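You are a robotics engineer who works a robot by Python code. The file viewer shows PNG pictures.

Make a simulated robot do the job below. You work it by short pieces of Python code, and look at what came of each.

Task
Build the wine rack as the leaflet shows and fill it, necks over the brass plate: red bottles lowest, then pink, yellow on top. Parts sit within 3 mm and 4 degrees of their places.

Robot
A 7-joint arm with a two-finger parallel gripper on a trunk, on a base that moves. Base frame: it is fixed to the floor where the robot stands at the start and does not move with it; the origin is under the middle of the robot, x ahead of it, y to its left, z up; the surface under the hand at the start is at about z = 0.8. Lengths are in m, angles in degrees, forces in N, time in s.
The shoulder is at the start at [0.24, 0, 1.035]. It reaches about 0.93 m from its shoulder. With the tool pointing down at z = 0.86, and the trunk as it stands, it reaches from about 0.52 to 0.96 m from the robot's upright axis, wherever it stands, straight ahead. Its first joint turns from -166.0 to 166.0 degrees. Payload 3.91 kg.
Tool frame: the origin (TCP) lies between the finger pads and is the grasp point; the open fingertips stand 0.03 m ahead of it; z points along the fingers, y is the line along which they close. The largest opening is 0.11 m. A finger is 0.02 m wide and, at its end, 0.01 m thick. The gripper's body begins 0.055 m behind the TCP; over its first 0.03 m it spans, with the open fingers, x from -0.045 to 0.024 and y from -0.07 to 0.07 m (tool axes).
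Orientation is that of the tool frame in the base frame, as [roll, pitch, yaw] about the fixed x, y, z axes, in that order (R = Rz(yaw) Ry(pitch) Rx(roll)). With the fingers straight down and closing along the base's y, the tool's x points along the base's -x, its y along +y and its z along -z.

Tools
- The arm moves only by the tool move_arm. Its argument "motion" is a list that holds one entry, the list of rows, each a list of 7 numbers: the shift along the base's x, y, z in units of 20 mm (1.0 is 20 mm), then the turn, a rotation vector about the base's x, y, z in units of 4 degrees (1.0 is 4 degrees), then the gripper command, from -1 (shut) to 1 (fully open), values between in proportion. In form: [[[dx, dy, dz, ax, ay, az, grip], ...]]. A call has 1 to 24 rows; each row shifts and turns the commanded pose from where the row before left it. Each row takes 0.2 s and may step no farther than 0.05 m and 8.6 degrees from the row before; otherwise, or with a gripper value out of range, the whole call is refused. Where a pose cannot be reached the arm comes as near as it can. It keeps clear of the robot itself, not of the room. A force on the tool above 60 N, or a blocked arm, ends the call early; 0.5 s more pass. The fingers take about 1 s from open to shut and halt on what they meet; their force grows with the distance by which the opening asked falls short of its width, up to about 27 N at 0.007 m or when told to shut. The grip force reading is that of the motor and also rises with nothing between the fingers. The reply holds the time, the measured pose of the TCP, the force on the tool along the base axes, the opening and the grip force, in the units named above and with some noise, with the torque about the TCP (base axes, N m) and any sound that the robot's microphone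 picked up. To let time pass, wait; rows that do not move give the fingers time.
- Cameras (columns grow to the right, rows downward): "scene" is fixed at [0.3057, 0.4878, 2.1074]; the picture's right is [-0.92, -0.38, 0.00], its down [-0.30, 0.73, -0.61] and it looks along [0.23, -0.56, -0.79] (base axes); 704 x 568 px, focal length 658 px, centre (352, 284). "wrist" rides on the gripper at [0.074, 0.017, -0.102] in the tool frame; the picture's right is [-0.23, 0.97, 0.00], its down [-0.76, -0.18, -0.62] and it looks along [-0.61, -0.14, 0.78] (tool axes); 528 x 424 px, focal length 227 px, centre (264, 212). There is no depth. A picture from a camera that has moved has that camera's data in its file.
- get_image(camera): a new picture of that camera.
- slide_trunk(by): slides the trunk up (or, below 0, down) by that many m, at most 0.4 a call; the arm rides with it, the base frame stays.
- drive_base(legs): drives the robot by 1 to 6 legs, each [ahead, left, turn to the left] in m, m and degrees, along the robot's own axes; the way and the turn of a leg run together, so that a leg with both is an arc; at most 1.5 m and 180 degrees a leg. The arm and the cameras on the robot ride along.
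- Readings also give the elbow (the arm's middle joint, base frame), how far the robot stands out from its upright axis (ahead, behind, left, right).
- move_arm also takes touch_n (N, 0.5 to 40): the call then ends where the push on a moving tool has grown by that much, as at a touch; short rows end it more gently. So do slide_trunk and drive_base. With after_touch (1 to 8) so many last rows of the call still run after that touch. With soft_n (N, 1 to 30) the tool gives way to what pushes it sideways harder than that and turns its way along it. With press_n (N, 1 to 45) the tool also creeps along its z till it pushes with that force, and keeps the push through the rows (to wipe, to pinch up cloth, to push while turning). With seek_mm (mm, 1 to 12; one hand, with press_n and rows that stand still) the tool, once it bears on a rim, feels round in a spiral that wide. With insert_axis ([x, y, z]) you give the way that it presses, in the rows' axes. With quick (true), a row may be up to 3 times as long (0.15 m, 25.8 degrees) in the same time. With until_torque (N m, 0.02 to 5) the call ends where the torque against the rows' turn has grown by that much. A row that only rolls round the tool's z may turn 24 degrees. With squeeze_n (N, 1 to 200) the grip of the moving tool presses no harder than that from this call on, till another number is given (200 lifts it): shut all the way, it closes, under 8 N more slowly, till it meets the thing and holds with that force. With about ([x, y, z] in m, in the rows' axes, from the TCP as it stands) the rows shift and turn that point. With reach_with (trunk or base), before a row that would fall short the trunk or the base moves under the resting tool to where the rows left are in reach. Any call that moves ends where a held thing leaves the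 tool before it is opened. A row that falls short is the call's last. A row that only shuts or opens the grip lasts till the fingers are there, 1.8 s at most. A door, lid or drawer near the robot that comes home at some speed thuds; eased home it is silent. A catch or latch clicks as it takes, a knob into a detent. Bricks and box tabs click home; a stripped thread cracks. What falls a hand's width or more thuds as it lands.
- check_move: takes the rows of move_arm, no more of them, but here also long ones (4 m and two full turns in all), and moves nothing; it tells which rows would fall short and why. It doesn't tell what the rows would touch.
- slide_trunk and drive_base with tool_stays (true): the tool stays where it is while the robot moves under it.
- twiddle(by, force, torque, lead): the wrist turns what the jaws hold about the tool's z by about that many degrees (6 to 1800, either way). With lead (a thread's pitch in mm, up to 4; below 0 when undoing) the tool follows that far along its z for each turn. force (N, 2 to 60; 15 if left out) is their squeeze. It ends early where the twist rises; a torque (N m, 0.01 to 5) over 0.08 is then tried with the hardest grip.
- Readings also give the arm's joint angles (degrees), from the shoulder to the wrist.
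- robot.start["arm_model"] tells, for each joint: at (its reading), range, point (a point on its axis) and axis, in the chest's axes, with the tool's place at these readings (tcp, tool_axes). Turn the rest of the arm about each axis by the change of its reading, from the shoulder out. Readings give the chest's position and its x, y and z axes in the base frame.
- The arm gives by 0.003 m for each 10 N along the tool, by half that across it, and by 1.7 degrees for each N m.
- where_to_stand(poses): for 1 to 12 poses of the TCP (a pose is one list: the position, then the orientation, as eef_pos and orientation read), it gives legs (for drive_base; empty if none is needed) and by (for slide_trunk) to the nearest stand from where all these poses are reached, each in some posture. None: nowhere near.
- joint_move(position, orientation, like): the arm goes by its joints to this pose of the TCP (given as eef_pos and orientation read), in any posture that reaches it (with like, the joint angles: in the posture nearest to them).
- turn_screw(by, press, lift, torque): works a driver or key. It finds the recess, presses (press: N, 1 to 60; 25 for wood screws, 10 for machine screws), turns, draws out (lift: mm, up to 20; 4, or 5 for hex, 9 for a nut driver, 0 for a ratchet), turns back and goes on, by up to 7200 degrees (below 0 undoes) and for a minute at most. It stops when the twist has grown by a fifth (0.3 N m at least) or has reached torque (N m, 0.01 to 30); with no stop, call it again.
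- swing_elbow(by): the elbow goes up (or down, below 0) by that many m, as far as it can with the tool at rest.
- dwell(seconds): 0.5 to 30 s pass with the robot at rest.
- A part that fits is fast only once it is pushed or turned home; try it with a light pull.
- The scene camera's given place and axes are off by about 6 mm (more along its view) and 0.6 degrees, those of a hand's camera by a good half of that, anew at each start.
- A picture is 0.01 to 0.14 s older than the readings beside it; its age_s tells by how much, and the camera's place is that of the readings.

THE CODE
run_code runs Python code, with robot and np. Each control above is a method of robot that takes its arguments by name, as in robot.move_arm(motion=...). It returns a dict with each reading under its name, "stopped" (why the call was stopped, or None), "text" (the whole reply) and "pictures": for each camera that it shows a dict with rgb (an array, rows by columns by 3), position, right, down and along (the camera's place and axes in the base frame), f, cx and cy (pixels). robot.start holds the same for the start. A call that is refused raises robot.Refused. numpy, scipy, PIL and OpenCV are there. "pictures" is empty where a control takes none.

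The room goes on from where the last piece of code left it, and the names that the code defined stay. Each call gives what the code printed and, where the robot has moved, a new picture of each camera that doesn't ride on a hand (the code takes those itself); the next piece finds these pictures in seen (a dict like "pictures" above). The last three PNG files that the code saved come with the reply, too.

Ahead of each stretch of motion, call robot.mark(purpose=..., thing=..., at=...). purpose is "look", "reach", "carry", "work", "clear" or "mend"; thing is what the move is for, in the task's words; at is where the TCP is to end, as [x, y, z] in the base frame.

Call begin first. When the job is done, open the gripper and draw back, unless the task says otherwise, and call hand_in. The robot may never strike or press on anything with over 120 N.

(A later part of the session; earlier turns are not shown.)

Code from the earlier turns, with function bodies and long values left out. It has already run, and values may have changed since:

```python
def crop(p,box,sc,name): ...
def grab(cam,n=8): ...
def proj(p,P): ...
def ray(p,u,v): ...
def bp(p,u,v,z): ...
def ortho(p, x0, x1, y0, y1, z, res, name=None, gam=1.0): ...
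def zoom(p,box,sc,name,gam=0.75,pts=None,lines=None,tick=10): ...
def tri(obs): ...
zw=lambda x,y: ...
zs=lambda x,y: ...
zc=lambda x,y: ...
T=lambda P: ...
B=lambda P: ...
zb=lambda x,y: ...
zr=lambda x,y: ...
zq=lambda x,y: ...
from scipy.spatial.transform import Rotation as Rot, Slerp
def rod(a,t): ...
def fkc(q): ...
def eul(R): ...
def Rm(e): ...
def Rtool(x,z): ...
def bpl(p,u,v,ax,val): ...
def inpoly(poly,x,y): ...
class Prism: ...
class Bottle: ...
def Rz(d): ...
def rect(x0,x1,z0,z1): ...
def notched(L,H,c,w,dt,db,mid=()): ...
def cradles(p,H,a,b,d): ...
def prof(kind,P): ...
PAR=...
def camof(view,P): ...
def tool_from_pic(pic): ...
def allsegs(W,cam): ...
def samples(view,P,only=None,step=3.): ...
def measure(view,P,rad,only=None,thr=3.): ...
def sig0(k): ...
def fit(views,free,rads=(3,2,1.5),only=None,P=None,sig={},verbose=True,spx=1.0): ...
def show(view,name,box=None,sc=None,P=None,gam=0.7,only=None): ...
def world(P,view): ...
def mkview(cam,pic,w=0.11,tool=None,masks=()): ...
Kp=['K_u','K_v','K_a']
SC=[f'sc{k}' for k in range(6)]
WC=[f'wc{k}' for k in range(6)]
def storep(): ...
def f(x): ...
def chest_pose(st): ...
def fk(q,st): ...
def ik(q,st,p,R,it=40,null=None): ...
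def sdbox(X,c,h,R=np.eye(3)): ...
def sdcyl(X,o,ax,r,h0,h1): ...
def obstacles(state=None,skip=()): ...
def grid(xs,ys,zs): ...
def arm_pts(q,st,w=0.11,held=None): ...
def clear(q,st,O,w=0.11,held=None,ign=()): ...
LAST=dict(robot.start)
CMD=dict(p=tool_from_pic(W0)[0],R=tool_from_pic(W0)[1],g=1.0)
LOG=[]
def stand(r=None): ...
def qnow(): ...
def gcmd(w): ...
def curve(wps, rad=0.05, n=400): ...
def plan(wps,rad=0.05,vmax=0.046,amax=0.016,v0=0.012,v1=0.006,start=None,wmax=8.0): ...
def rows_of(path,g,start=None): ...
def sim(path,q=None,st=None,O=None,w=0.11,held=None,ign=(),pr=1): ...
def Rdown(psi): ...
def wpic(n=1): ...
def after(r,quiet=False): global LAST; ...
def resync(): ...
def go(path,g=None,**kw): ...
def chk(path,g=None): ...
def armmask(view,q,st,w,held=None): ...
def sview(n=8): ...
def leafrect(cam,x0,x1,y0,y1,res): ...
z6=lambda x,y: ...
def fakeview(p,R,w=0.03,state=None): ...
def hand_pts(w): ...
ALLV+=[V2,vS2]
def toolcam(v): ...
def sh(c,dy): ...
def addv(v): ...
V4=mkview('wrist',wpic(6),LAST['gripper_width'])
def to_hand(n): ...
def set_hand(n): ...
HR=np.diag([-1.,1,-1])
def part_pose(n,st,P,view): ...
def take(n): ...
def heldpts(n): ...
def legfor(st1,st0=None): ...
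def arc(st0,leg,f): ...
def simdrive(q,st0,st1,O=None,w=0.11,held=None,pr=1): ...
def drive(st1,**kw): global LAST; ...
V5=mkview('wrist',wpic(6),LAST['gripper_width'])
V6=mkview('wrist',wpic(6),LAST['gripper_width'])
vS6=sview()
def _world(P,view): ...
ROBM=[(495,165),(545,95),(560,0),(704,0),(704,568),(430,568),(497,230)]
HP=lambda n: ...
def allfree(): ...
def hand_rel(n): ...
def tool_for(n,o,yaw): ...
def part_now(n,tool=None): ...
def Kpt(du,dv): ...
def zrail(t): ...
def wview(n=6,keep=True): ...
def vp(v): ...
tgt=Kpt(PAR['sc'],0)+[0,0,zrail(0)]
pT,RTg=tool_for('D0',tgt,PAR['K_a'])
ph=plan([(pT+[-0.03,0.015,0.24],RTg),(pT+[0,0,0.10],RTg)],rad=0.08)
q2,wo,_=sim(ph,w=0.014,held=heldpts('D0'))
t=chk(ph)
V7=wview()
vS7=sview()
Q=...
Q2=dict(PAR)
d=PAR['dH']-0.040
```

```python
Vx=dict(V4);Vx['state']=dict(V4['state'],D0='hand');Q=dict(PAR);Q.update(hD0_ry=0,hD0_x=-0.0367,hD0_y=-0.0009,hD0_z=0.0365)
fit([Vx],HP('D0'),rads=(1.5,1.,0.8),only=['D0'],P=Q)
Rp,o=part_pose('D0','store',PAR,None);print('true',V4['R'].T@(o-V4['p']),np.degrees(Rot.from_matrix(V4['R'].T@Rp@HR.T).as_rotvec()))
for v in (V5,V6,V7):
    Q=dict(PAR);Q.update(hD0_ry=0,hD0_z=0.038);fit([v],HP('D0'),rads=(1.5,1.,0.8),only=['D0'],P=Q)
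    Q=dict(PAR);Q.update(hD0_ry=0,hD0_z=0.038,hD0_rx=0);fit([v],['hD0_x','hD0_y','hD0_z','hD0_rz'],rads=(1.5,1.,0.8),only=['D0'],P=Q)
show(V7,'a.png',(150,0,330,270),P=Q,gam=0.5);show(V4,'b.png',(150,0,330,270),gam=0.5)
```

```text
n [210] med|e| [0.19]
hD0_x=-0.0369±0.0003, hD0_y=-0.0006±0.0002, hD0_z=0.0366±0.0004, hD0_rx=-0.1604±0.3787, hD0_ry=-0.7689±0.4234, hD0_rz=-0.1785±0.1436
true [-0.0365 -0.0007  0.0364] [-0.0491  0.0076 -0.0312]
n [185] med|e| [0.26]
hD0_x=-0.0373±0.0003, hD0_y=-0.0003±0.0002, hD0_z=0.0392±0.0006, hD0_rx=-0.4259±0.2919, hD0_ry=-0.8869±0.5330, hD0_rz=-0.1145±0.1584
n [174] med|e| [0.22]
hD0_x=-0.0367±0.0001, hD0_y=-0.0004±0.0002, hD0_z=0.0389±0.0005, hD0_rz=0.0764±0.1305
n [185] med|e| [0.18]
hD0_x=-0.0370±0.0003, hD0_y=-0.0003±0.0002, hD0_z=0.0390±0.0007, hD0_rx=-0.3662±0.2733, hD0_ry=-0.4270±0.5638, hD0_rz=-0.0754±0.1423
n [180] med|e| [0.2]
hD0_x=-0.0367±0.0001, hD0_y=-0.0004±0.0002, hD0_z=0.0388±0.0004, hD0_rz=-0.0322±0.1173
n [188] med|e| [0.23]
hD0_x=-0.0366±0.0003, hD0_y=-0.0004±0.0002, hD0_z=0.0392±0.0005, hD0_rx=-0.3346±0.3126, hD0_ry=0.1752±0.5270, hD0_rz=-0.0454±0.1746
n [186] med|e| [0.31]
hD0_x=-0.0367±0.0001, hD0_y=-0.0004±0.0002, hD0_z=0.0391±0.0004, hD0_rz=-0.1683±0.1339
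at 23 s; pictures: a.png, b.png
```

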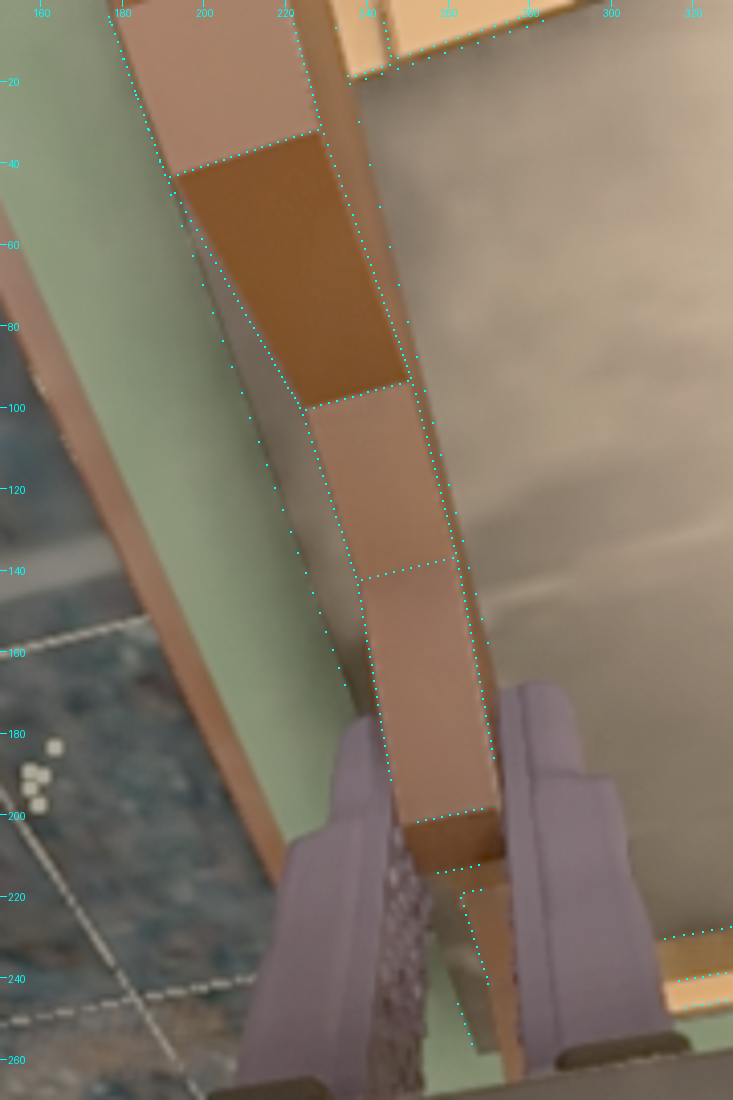

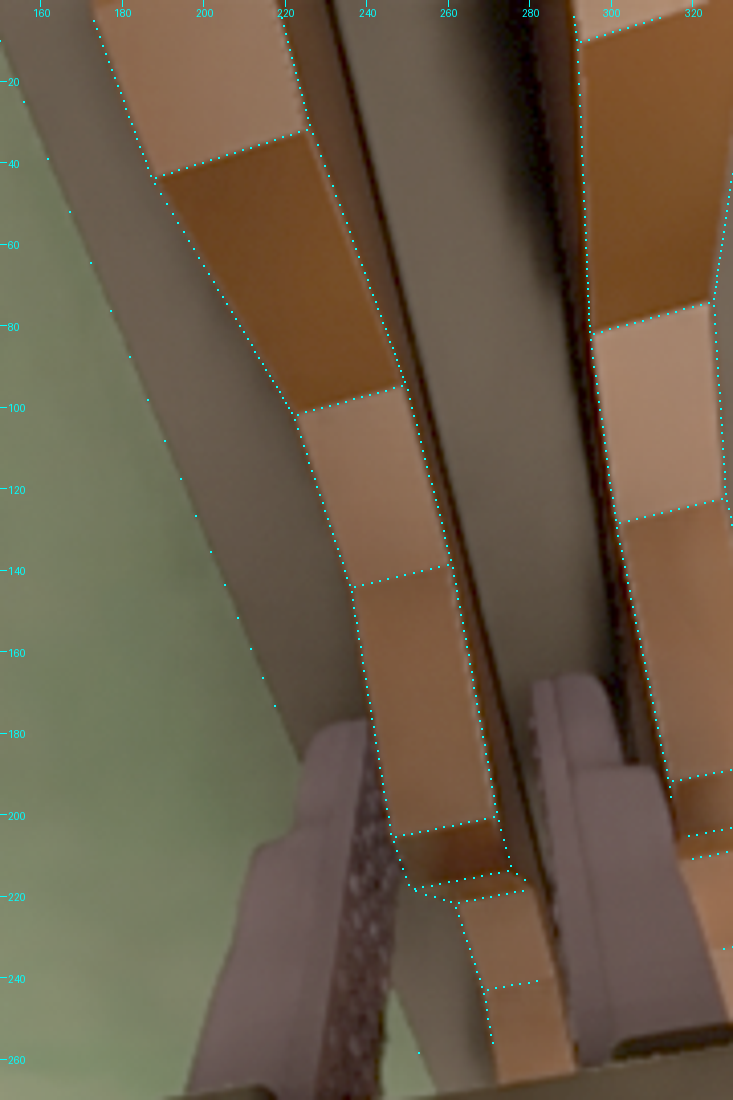

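```python
PAR.update(hD0_x=-0.0367,hD0_y=-0.0004,hD0_z=0.039,hD0_rx=0.,hD0_ry=0.,hD0_rz=-0.06)
def rel_go(pT,RT_,g=None,via=(),**kw):
    # move so that the measured pose comes to (pT,RT_): the command keeps its offset
    p,R=tool_from_pic(wpic());dp=CMD['p']-p;dR=CMD['R']@R.T
    pk={k:kw.pop(k) for k in list(kw) if k in('vmax','amax','v0','v1','rad')}
    return go(plan([(np.array(a)+dp,dR@b) for a,b in list(via)+[(pT,RT_)]],**pk),g,**kw)
def report(n,tgt,yaw):
    o,rv=part_now(n);e=o-tgt;rv=rv-[0,0,yaw];print(n,'off mm',(e*1e3).round(1),'deg',rv.round(2));return e,rv
tgt=Kpt(PAR['sc'],0)+[0,0,zrail(0)];print(tgt)
pT,RTg=tool_for('D0',tgt,PAR['K_a'])
r=rel_go(pT+[0,0,0.021],RTg,vmax=0.03,v1=0.003)
report('D0',tgt,PAR['K_a'])
V8=wview();vS8=sview();show(V8,'a.png');show(vS8,'b.png',(320,60,480,220))
```

```text
[ 1.0568 -0.5915  0.8268]
t 23.9 stop None p [ 1.055  -0.626   0.8871] err mm [-0.6  3.   2.8] deg [0.04 0.06 0.02] F [-0.   0.4 -0.3] M [-0.02 -0.01  0.02] w 0.0136 gf 27.4 
   q [52.9, 87.4, -99.4, 53.3, 93.5, -80.8, -89.9] elbow [ 0.699 -0.592  1.145] stand [ 0.2176 -0.3215 -0.5296  1.1699] {"joints allow a turn about the tool's z of": [260.0, -80.0]}
D0 off mm [-1.2  2.1 21.2] deg [-0.03 -0.12 -0.04]
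at 24 s; pictures: scene, a.png, b.png
```

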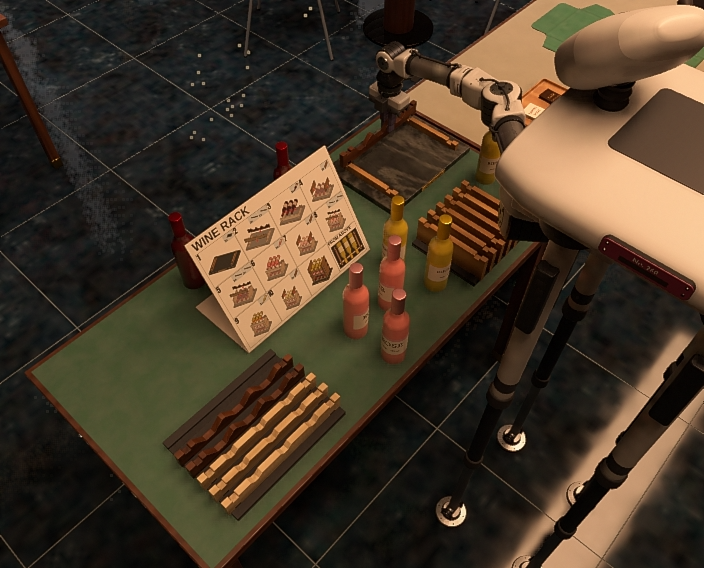

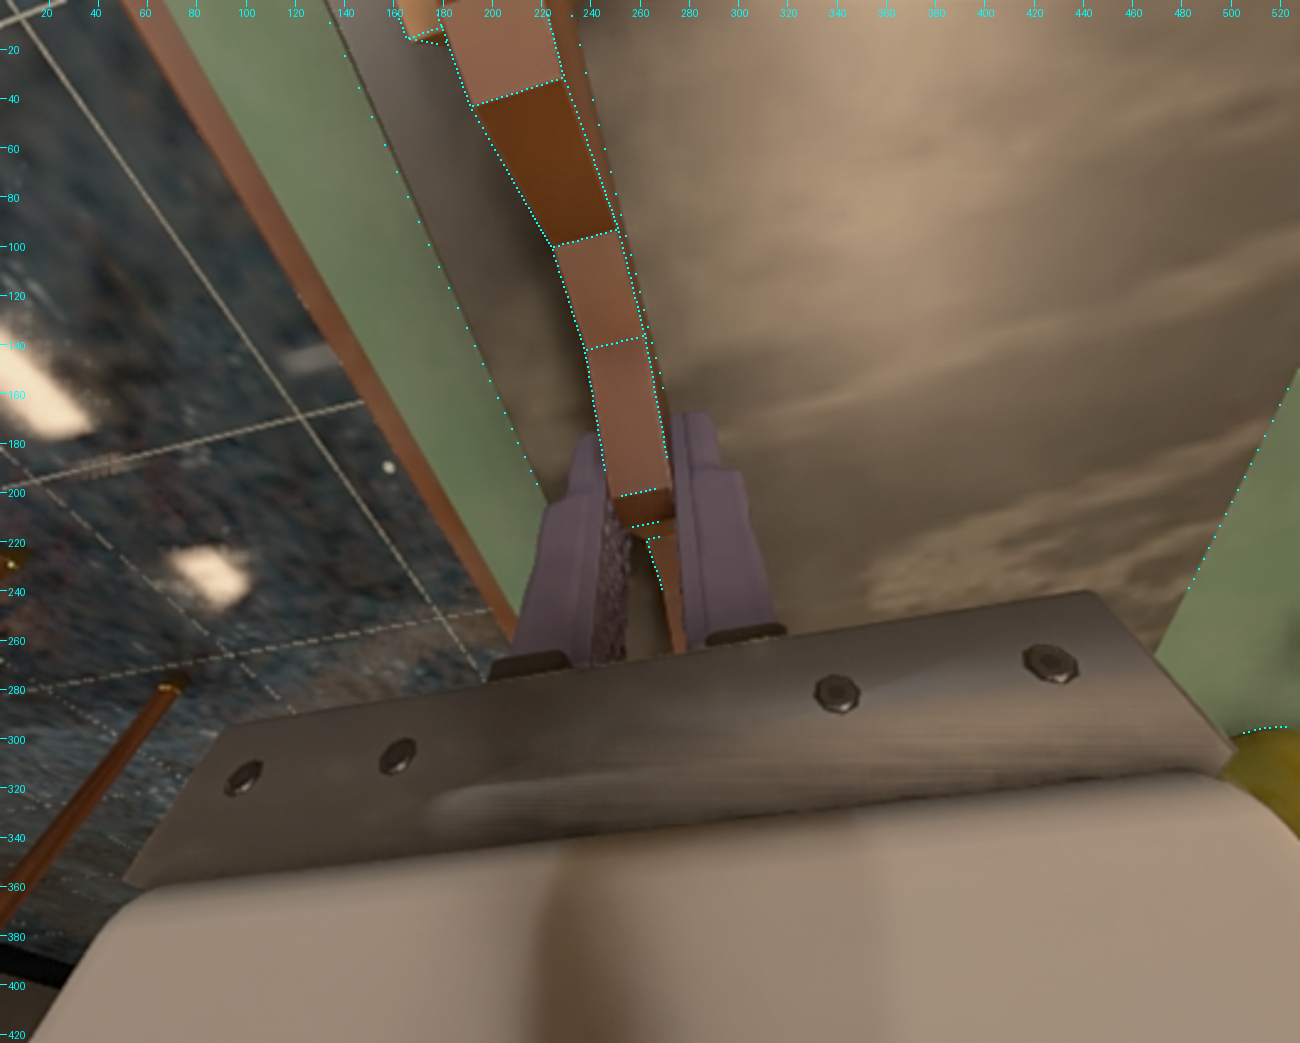

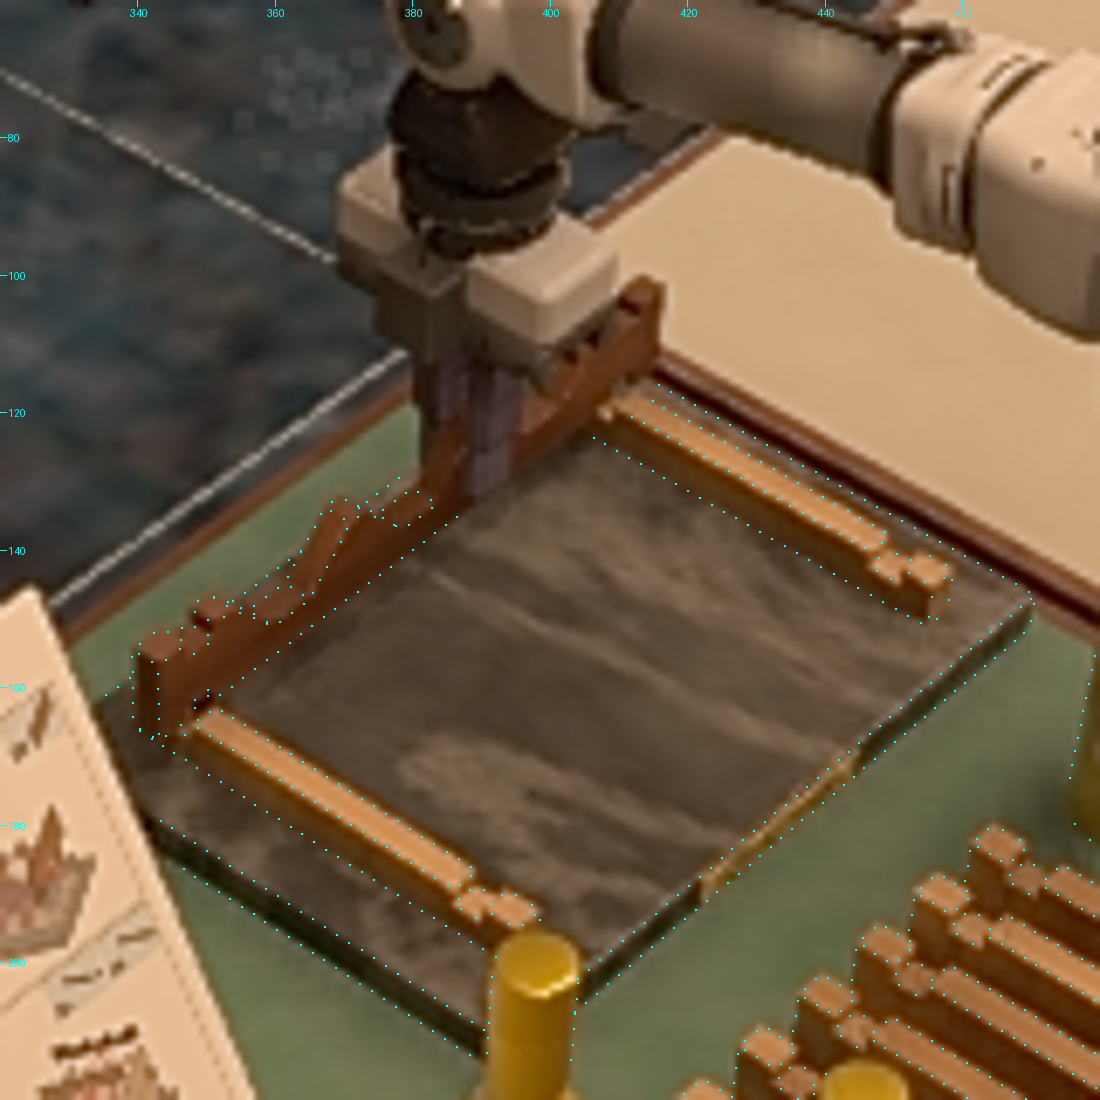

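```python
Q=dict(PAR);fit([V8],['K_u','K_v','K_a'],P=Q,only=['plate','sill'],rads=(1.5,1))
r=rel_go(pT+[0,0,0.019],RTg,vmax=0.01)
report('D0',tgt,PAR['K_a'])
```

```text
n [53] med|e| [0.06]
K_u=0.9790±0.0002, K_v=-0.5902±0.0002, K_a=-0.4267±0.0989
t 24.4 stop None p [ 1.0566 -0.6301  0.8859] err mm [-0.2  1.1  3.8] deg [ 0.05 -0.12 -0.08] F [-0.  -0.2 -0.4] M [0.02 0.02 0.  ] w 0.0136 gf 26.7 
   q [52.5, 87.1, -99.4, 52.0, 93.5, -80.7, -90.8] elbow [ 0.7   -0.59   1.147] stand [ 0.2177 -0.3215 -0.5296  1.1699] {"joints allow a turn about the tool's z of": [260.0, -80.0]}
D0 off mm [ 0.6 -1.9 20. ] deg [ 0.02 -0.18 -0.1 ]
at 24 s; pictures: scene
```

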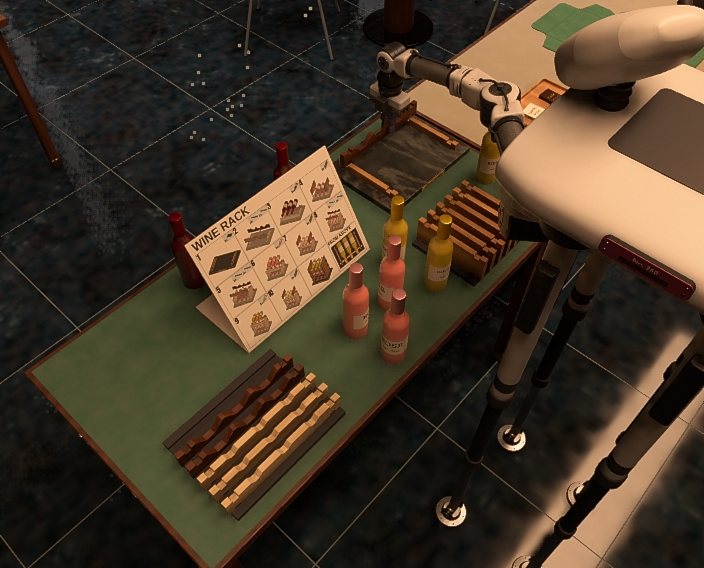

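```python
r=robot.dwell(seconds=0.6);after(r);report('D0',tgt,PAR['K_a'])
for l in LOG[-4:]: print(T(l['eef_pos']),l['joint angles'],fk(np.array(l['joint angles']),stand(LOG[-1]))[0])
```

```text
t 25.0 stop None p [ 1.0565 -0.6298  0.8861] err mm [-0.3  1.4  4.1] deg [ 0.   -0.14 -0.07] F [ 0.7 -0.7 -0.4] M [-0.06 -0.02 -0.01] w 0.0136 gf 27.1 
   q [52.5, 87.1, -99.4, 52.1, 93.5, -80.7, -90.7] elbow [ 0.7   -0.59   1.147] stand [ 0.2176 -0.3215 -0.5296  1.1699] {'mean force': [-0.27, -0.11, -0.9]}
D0 off mm [ 0.5 -1.7 20.2] deg [-0.03 -0.2  -0.1 ]
[ 1.0575 -0.6301  0.9736] [53.0, 94.3, -97.2, 54.1, 96.8, -86.8, -89.5] [ 1.0587 -0.6295  0.9716]
[ 1.0561 -0.6271  0.8879] [52.9, 87.4, -99.4, 53.3, 93.5, -80.8, -89.9] [ 1.0558 -0.6281  0.8881]
[ 1.0559 -0.6314  0.8861] [52.5, 87.1, -99.4, 52.0, 93.5, -80.7, -90.8] [ 1.0568 -0.6317  0.8856]
[ 1.0559 -0.6312  0.8864] [52.5, 87.1, -99.4, 52.1, 93.5, -80.7, -90.7] [ 1.0569 -0.631   0.8855]
at 25 s; pictures: scene
```

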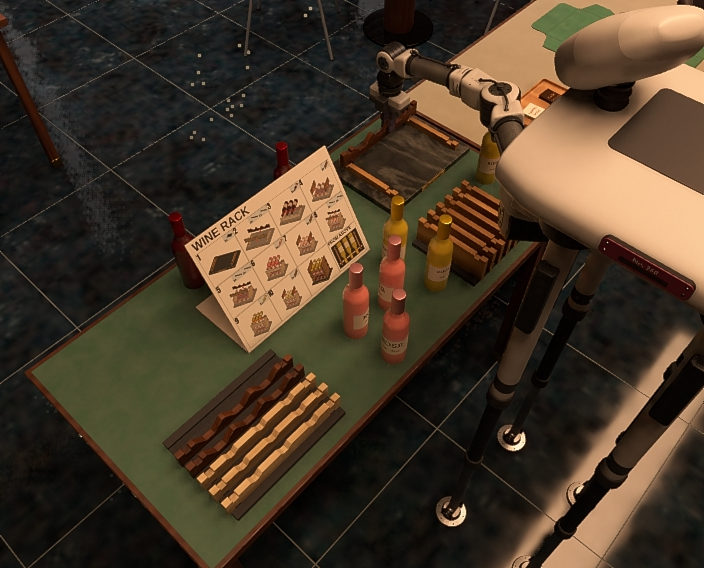

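```python
def lower(pT,RT_,dz0,over=0.002,touch=4.,step=0.004,off=None):
    p,R=tool_from_pic(wpic());dp=(CMD['p']-p) if off is None else off;dR=CMD['R']@R.T
    zs=list(np.arange(dz0,-over-1e-6,-step))
    if zs[-1]>-over+5e-4: zs.append(-over)
    path=[(pT+dp+[0,0,dz0+0.001],dR@RT_)]+[(pT+dp+[0,0,z],dR@RT_) for z in zs]
    r=go(path,touch_n=touch);return r
r=lower(pT+[0,0.0001,0],RTg,0.018)
print(r['text']);report('D0',tgt,PAR['K_a'])
```

```text
t 26.6 stop stopped in row 6: the force on the tool changed by as much as was asked; the commanded pose now lies on the row's line, as far along as the tool got p [ 1.0564 -0.6286  0.8792] err mm [-0.2  0.9 19.4] deg [ 0.03 -0.36  0.  ] F [ 1.1 -0.4 -1.3] M [-0.08 -0.02  0.01] w 0.0136 gf 26.7 
   q [52.4, 86.4, -99.2, 51.8, 92.8, -80.4, -90.7] elbow [ 0.703 -0.586  1.139] stand [ 0.2173 -0.3213 -0.5296  1.1699] {"joints allow a turn about the tool's z of": [260.0, -80.0], 'stopped in row 6': "the force on the tool changed by as much as was asked; the commanded pose now lies on the row's line, as far along as the tool got"}
time_s: 26.6
eef_pos: [0.7863, -0.9467, 0.8798]
orientation: [-179.9, -0.1, -109.8]
contact_force: [0.9, -0.7, -1.3]
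ft_torque: [-0.08, 0.01, 0.01]
gripper_width: 0.0136
grasp_force: 26.7
joint angles: [52.4, 86.4, -99.2, 51.8, 92.8, -80.4, -90.7]
elbow: [0.4672, -0.7876, 1.1394]
joints allow a turn about the tool's z of: [260.0, -80.0]
trunk travel left (down, up): [-0.685, -0.003]
robot x, y, heading: [0.0978, -0.3715, -19.8]
stands out: [0.898, 0.34, 0.34, 0.402]
chest position: [0.2291, -0.4234, 1.1699]
chest axes: [[0.9395, -0.3425, 0.0002], [0.3425, 0.9395, -0.0001], [-0.0001, 0.0001, 1.0]]
stopped in row 6: the force on the tool changed by as much as was asked; the commanded pose now lies on the row's line, as far along as the tool got
D0 off mm [ 0.2 -0.4 13.4] deg [ 0.03 -0.21  0.08]
at 27 s; pictures: scene
```

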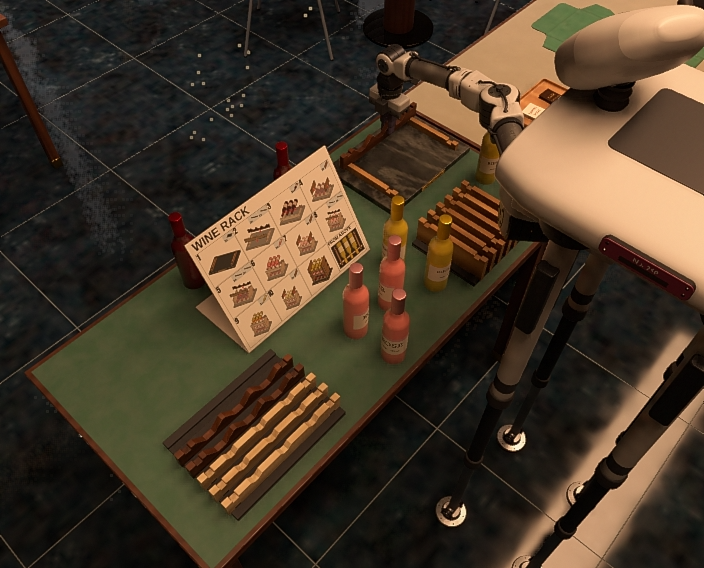

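```python
resync()
V9=wview(8);vS9=sview(16)
Q=dict(PAR);fit([V9],HP('D0'),P=Q,only=['D0'],rads=(2,1.5,1),sig=dict(hD0_rx=0.1))
Q=dict(PAR);fit([V9],['K_u','K_v','K_a'],P=Q,only=['plate','sill'],rads=(1.5,1))
show(V9,'a.png',(120,0,300,120),gam=0.5);zoom(V9['pic'],(140,0,260,60),11,'b.png',gam=0.5);zoom(vS9['pic'],(325,95,425,185),13,'c.png',gam=0.55)
```

```text
n [188] med|e| [0.22]
hD0_x=-0.0373±0.0003, hD0_y=-0.0003±0.0002, hD0_z=0.0391±0.0007, hD0_rx=-0.0088±0.0967, hD0_ry=-0.8554±0.5628, hD0_rz=-0.2120±0.1600
n [54] med|e| [0.35]
K_u=0.9790±0.0002, K_v=-0.5912±0.0003, K_a=0.0884±0.1206
at 27 s; pictures: a.png, b.png, c.png
```

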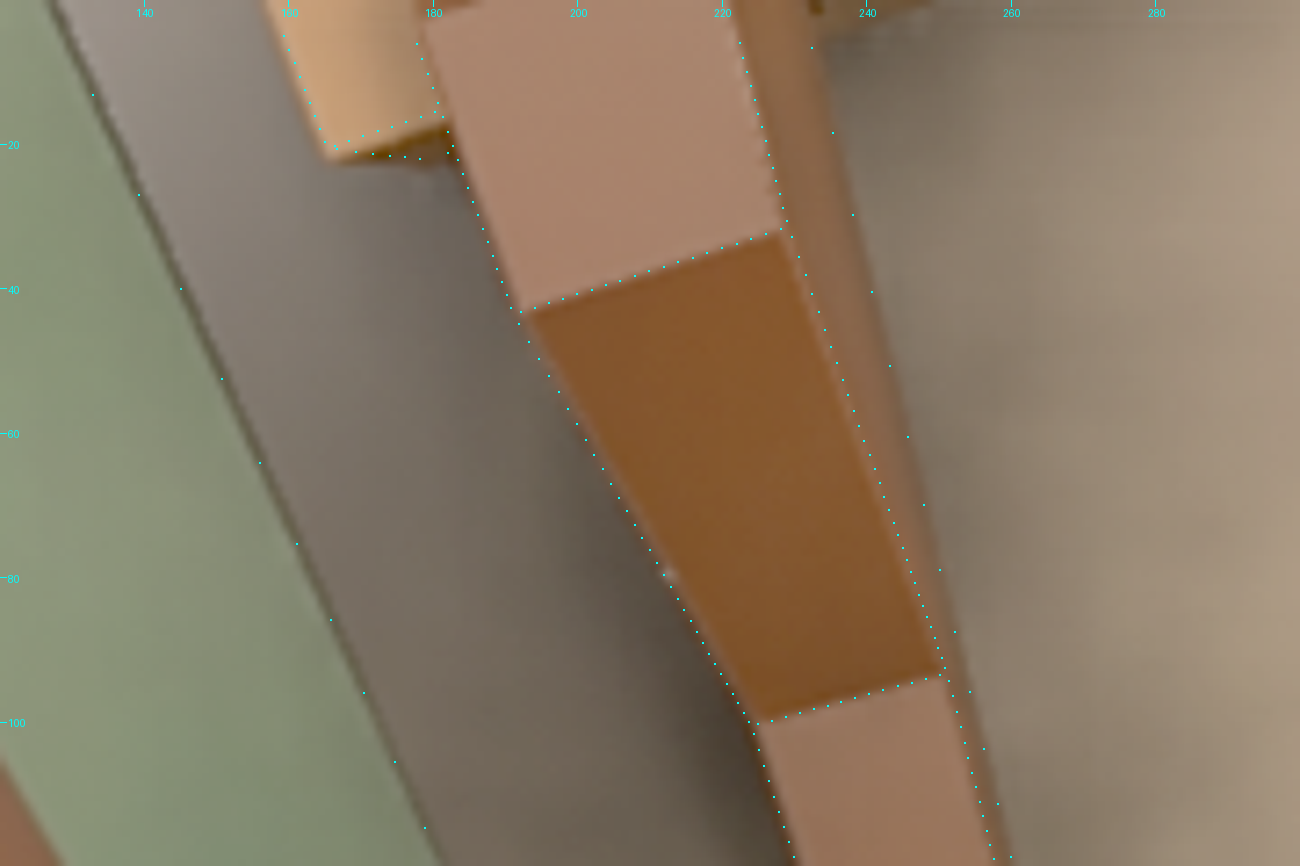

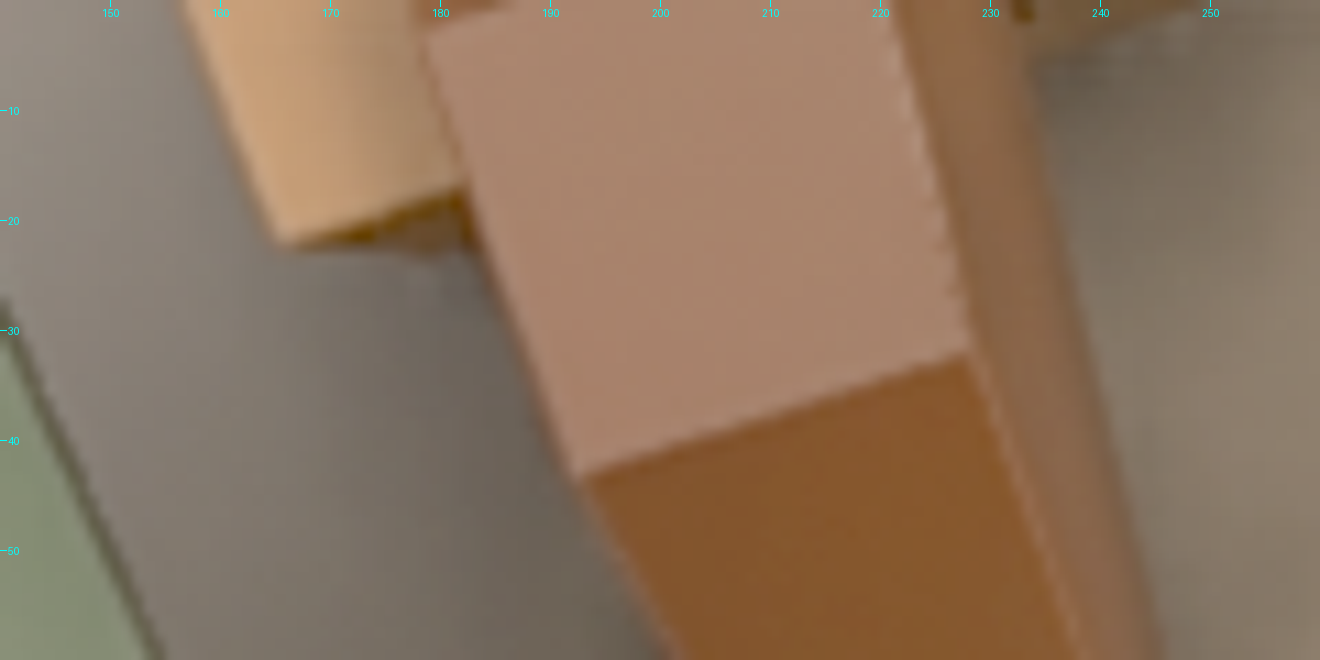

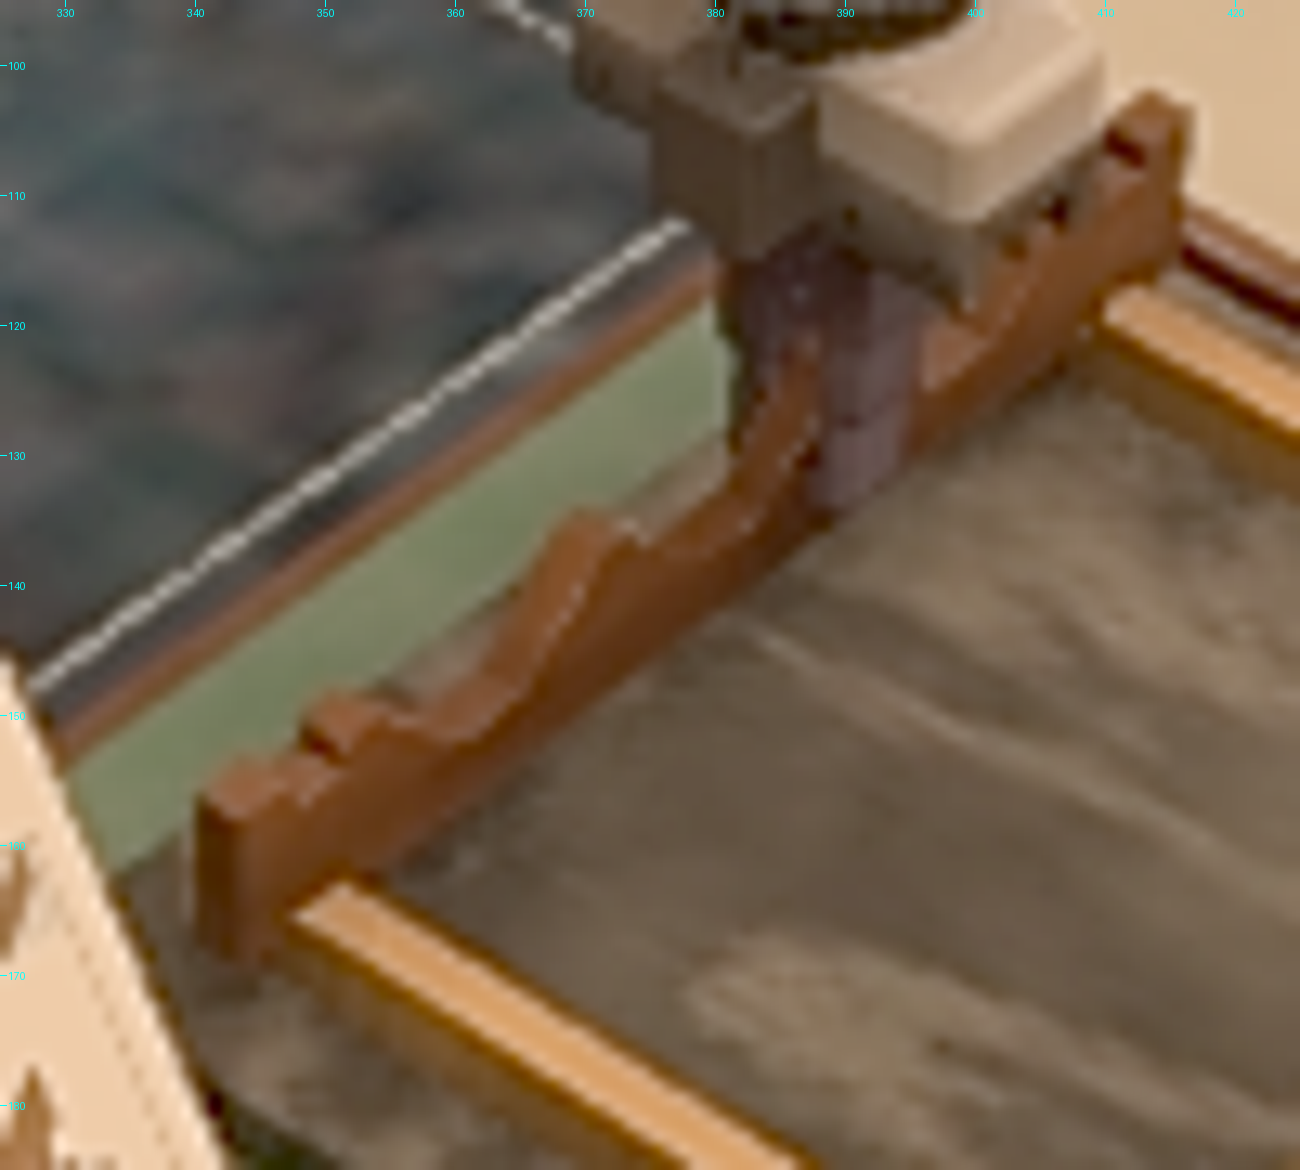

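```python
c=camof(V9,PAR);o,rv=part_now('D0');ztop=o[2]+PAR['dH'];zs_=PAR['zt']+PAR['pt']+PAR['lH']
z11=lambda x,y:(140+x/11,y/11)
print('rail centre',o)
for nm,q,z in [('rail notch edge',(428,35),ztop),('rail notch edge',(505,5),ztop),('crest edge',(578,482),ztop),('crest edge',(968,352),ztop),('sill corner',(280,246),zs_),('sill edge',(462,184),zs_),('sill end',(180,0),zs_)]:
    X=bp(c,*z11(*q),z);print(nm,X,'rel rail',(Rz(-rv[2])@(X-o)*1e3).round(1))
print(PAR['sL']/2-PAR['sc'],PAR['rc']-PAR['nw']/2,PAR['rc']-PAR['th']/2,PAR['bp']+PAR['da'])
```

```text
rail centre [ 1.0571 -0.5919  0.8402]
rail notch edge [ 1.0629 -0.7182  0.8805] rel rail [   6.2 -126.3   40.2]
rail notch edge [ 1.0604 -0.7183  0.8805] rel rail [   3.7 -126.4   40.2]
crest edge [ 1.0632 -0.7074  0.8805] rel rail [   6.4 -115.5   40.2]
crest edge [ 1.05   -0.7075  0.8805] rel rail [  -6.8 -115.6   40.2]
sill corner [ 1.0813 -0.7188  0.8428] rel rail [  24.6 -126.9    2.6]
sill edge [ 1.073  -0.7188  0.8428] rel rail [  16.3 -126.9    2.6]
sill end [ 1.0814 -0.7267  0.8428] rel rail [  24.7 -134.7    2.6]
0.024713852323759847 0.12705460485342923 0.12782109506405384 0.11567780981882764
at 27 s; pictures: none, as the robot has not moved
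```

```python
p,R=tool_from_pic(wpic())
path=[(p+[0,0.0008,-z],R) for z in (0,0.001,0.003,0.005,0.007,0.009,0.011,0.013,0.015,0.017)]
r=go(path,touch_n=4.);report('D0',tgt,PAR['K_a']);print(r.get('text').split('\n')[-1])
```

```text
t 29.0 stop stopped in row 9: the force on the tool changed by as much as was asked; the commanded pose now lies on the row's line, as far along as the tool got p [ 1.0548 -0.6273  0.8705] err mm [-1.5  0.5  8.3] deg [ 0.02  0.03 -0.13] F [-0.  -0.2 -0.1] M [-0.02  0.02  0.01] w 0.0136 gf 26.8 
   q [52.2, 85.5, -99.0, 51.6, 92.0, -80.1, -90.7] elbow [ 0.703 -0.589  1.138] stand [ 0.2174 -0.3214 -0.5296  1.1698] {"joints allow a turn about the tool's z of": [260.0, -80.0], 'stopped in row 9': "the force on the tool changed by as much as was asked; the commanded pose now lies on the row's line, as far along as the tool got"}
D0 off mm [-1.2  1.   4.7] deg [ 0.05 -0.19 -0.05]
stopped in row 9: the force on the tool changed by as much as was asked; the commanded pose now lies on the row's line, as far along as the tool got
at 29 s; pictures: scene
```

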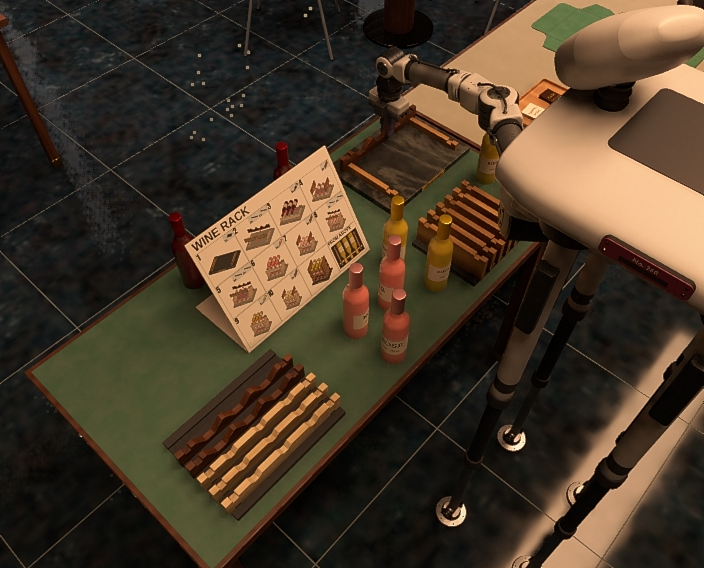

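```python
resync();p,R=CMD['p'],CMD['R']
r=go([(p+[0.0005,0,-z],R) for z in (0.002,0.004,0.0055,0.0055,0.0055)]);report('D0',tgt,PAR['K_a'])
V10=wview(8);show(V10,'a.png',(120,0,300,120),gam=0.5)
```

```text
t 30.0 stop None p [ 1.0574 -0.6281  0.8699] err mm [ 2.1 -0.8  4.9] deg [-0.16  0.11 -0.01] F [-2.4 -0.5  5.6] M [-0.01  0.15  0.02] w 0.0136 gf 27.2 
   q [51.9, 85.3, -98.8, 51.1, 91.9, -80.2, -90.9] elbow [ 0.701 -0.584  1.134] stand [ 0.2169 -0.3213 -0.535   1.1701] {'mean force': [-2.02, 0.47, 5.74], "joints allow a turn about the tool's z of": [260.0, -80.0]}
D0 off mm [1.2 0.1 4. ] deg [-0.11 -0.08 -0.06]
at 30 s; pictures: scene, a.png
```

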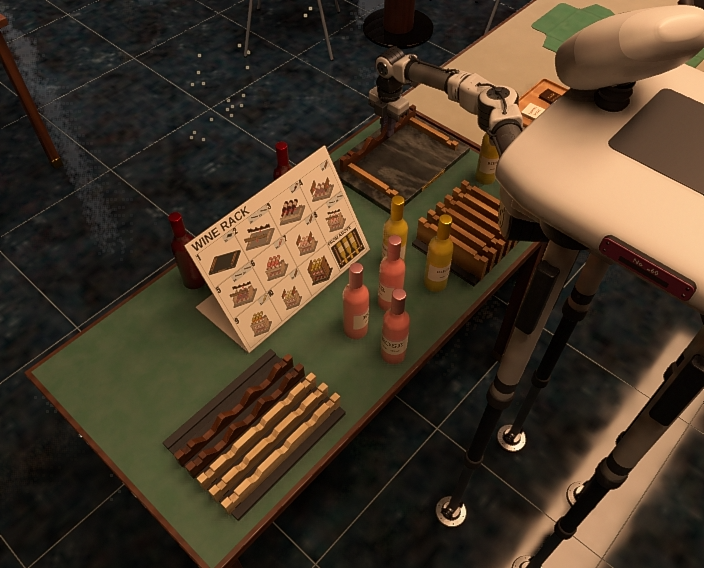

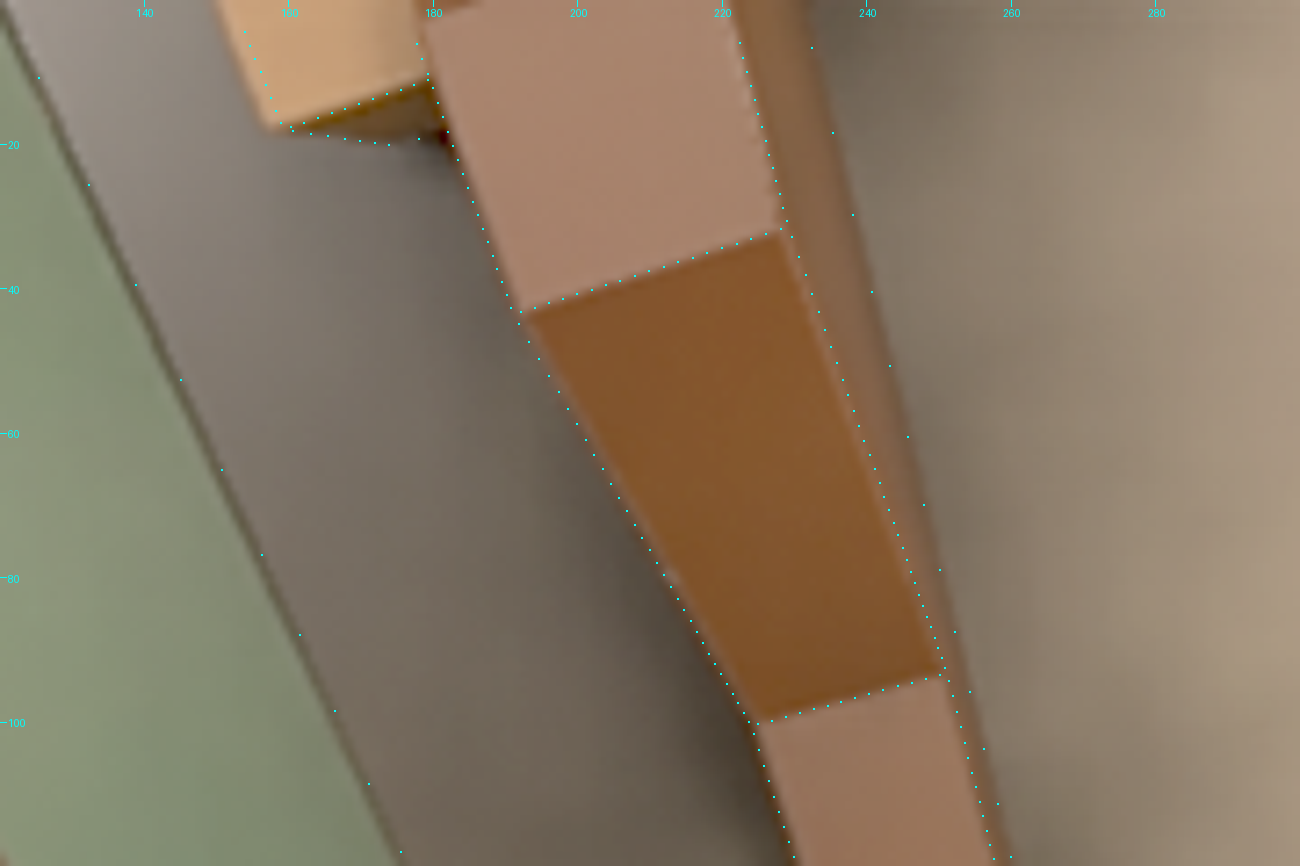

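```python
vS10=sview(16)
for d in (0.0,0.004):
    Q=dict(PAR);Q['dH']=0.040+d;Q['hD0_z']=0.039+d
    fit([vS6,vS7,vS8,vS9,vS10],['dH','hD0_z'],P=Q,only=['D0'],rads=(1.2,0.8,0.8))
show(vS10,'a.png',(325,95,425,185),P=Q,gam=0.5)
zoom(vS10['pic'],(330,140,380,180),24,'b.png',gam=0.5)
show(vS8,'c.png',(325,95,425,185),P=Q,gam=0.5)
```

```text
n [78, 68, 63, 63, 59] med|e| [0.29, 0.15, 0.23, 0.24, 0.28]
dH=0.0435±0.0009, hD0_z=0.0417±0.0008
n [79, 68, 63, 63, 59] med|e| [0.29, 0.16, 0.24, 0.25, 0.27]
dH=0.0436±0.0009, hD0_z=0.0418±0.0008
at 30 s; pictures: a.png, b.png, c.png
```

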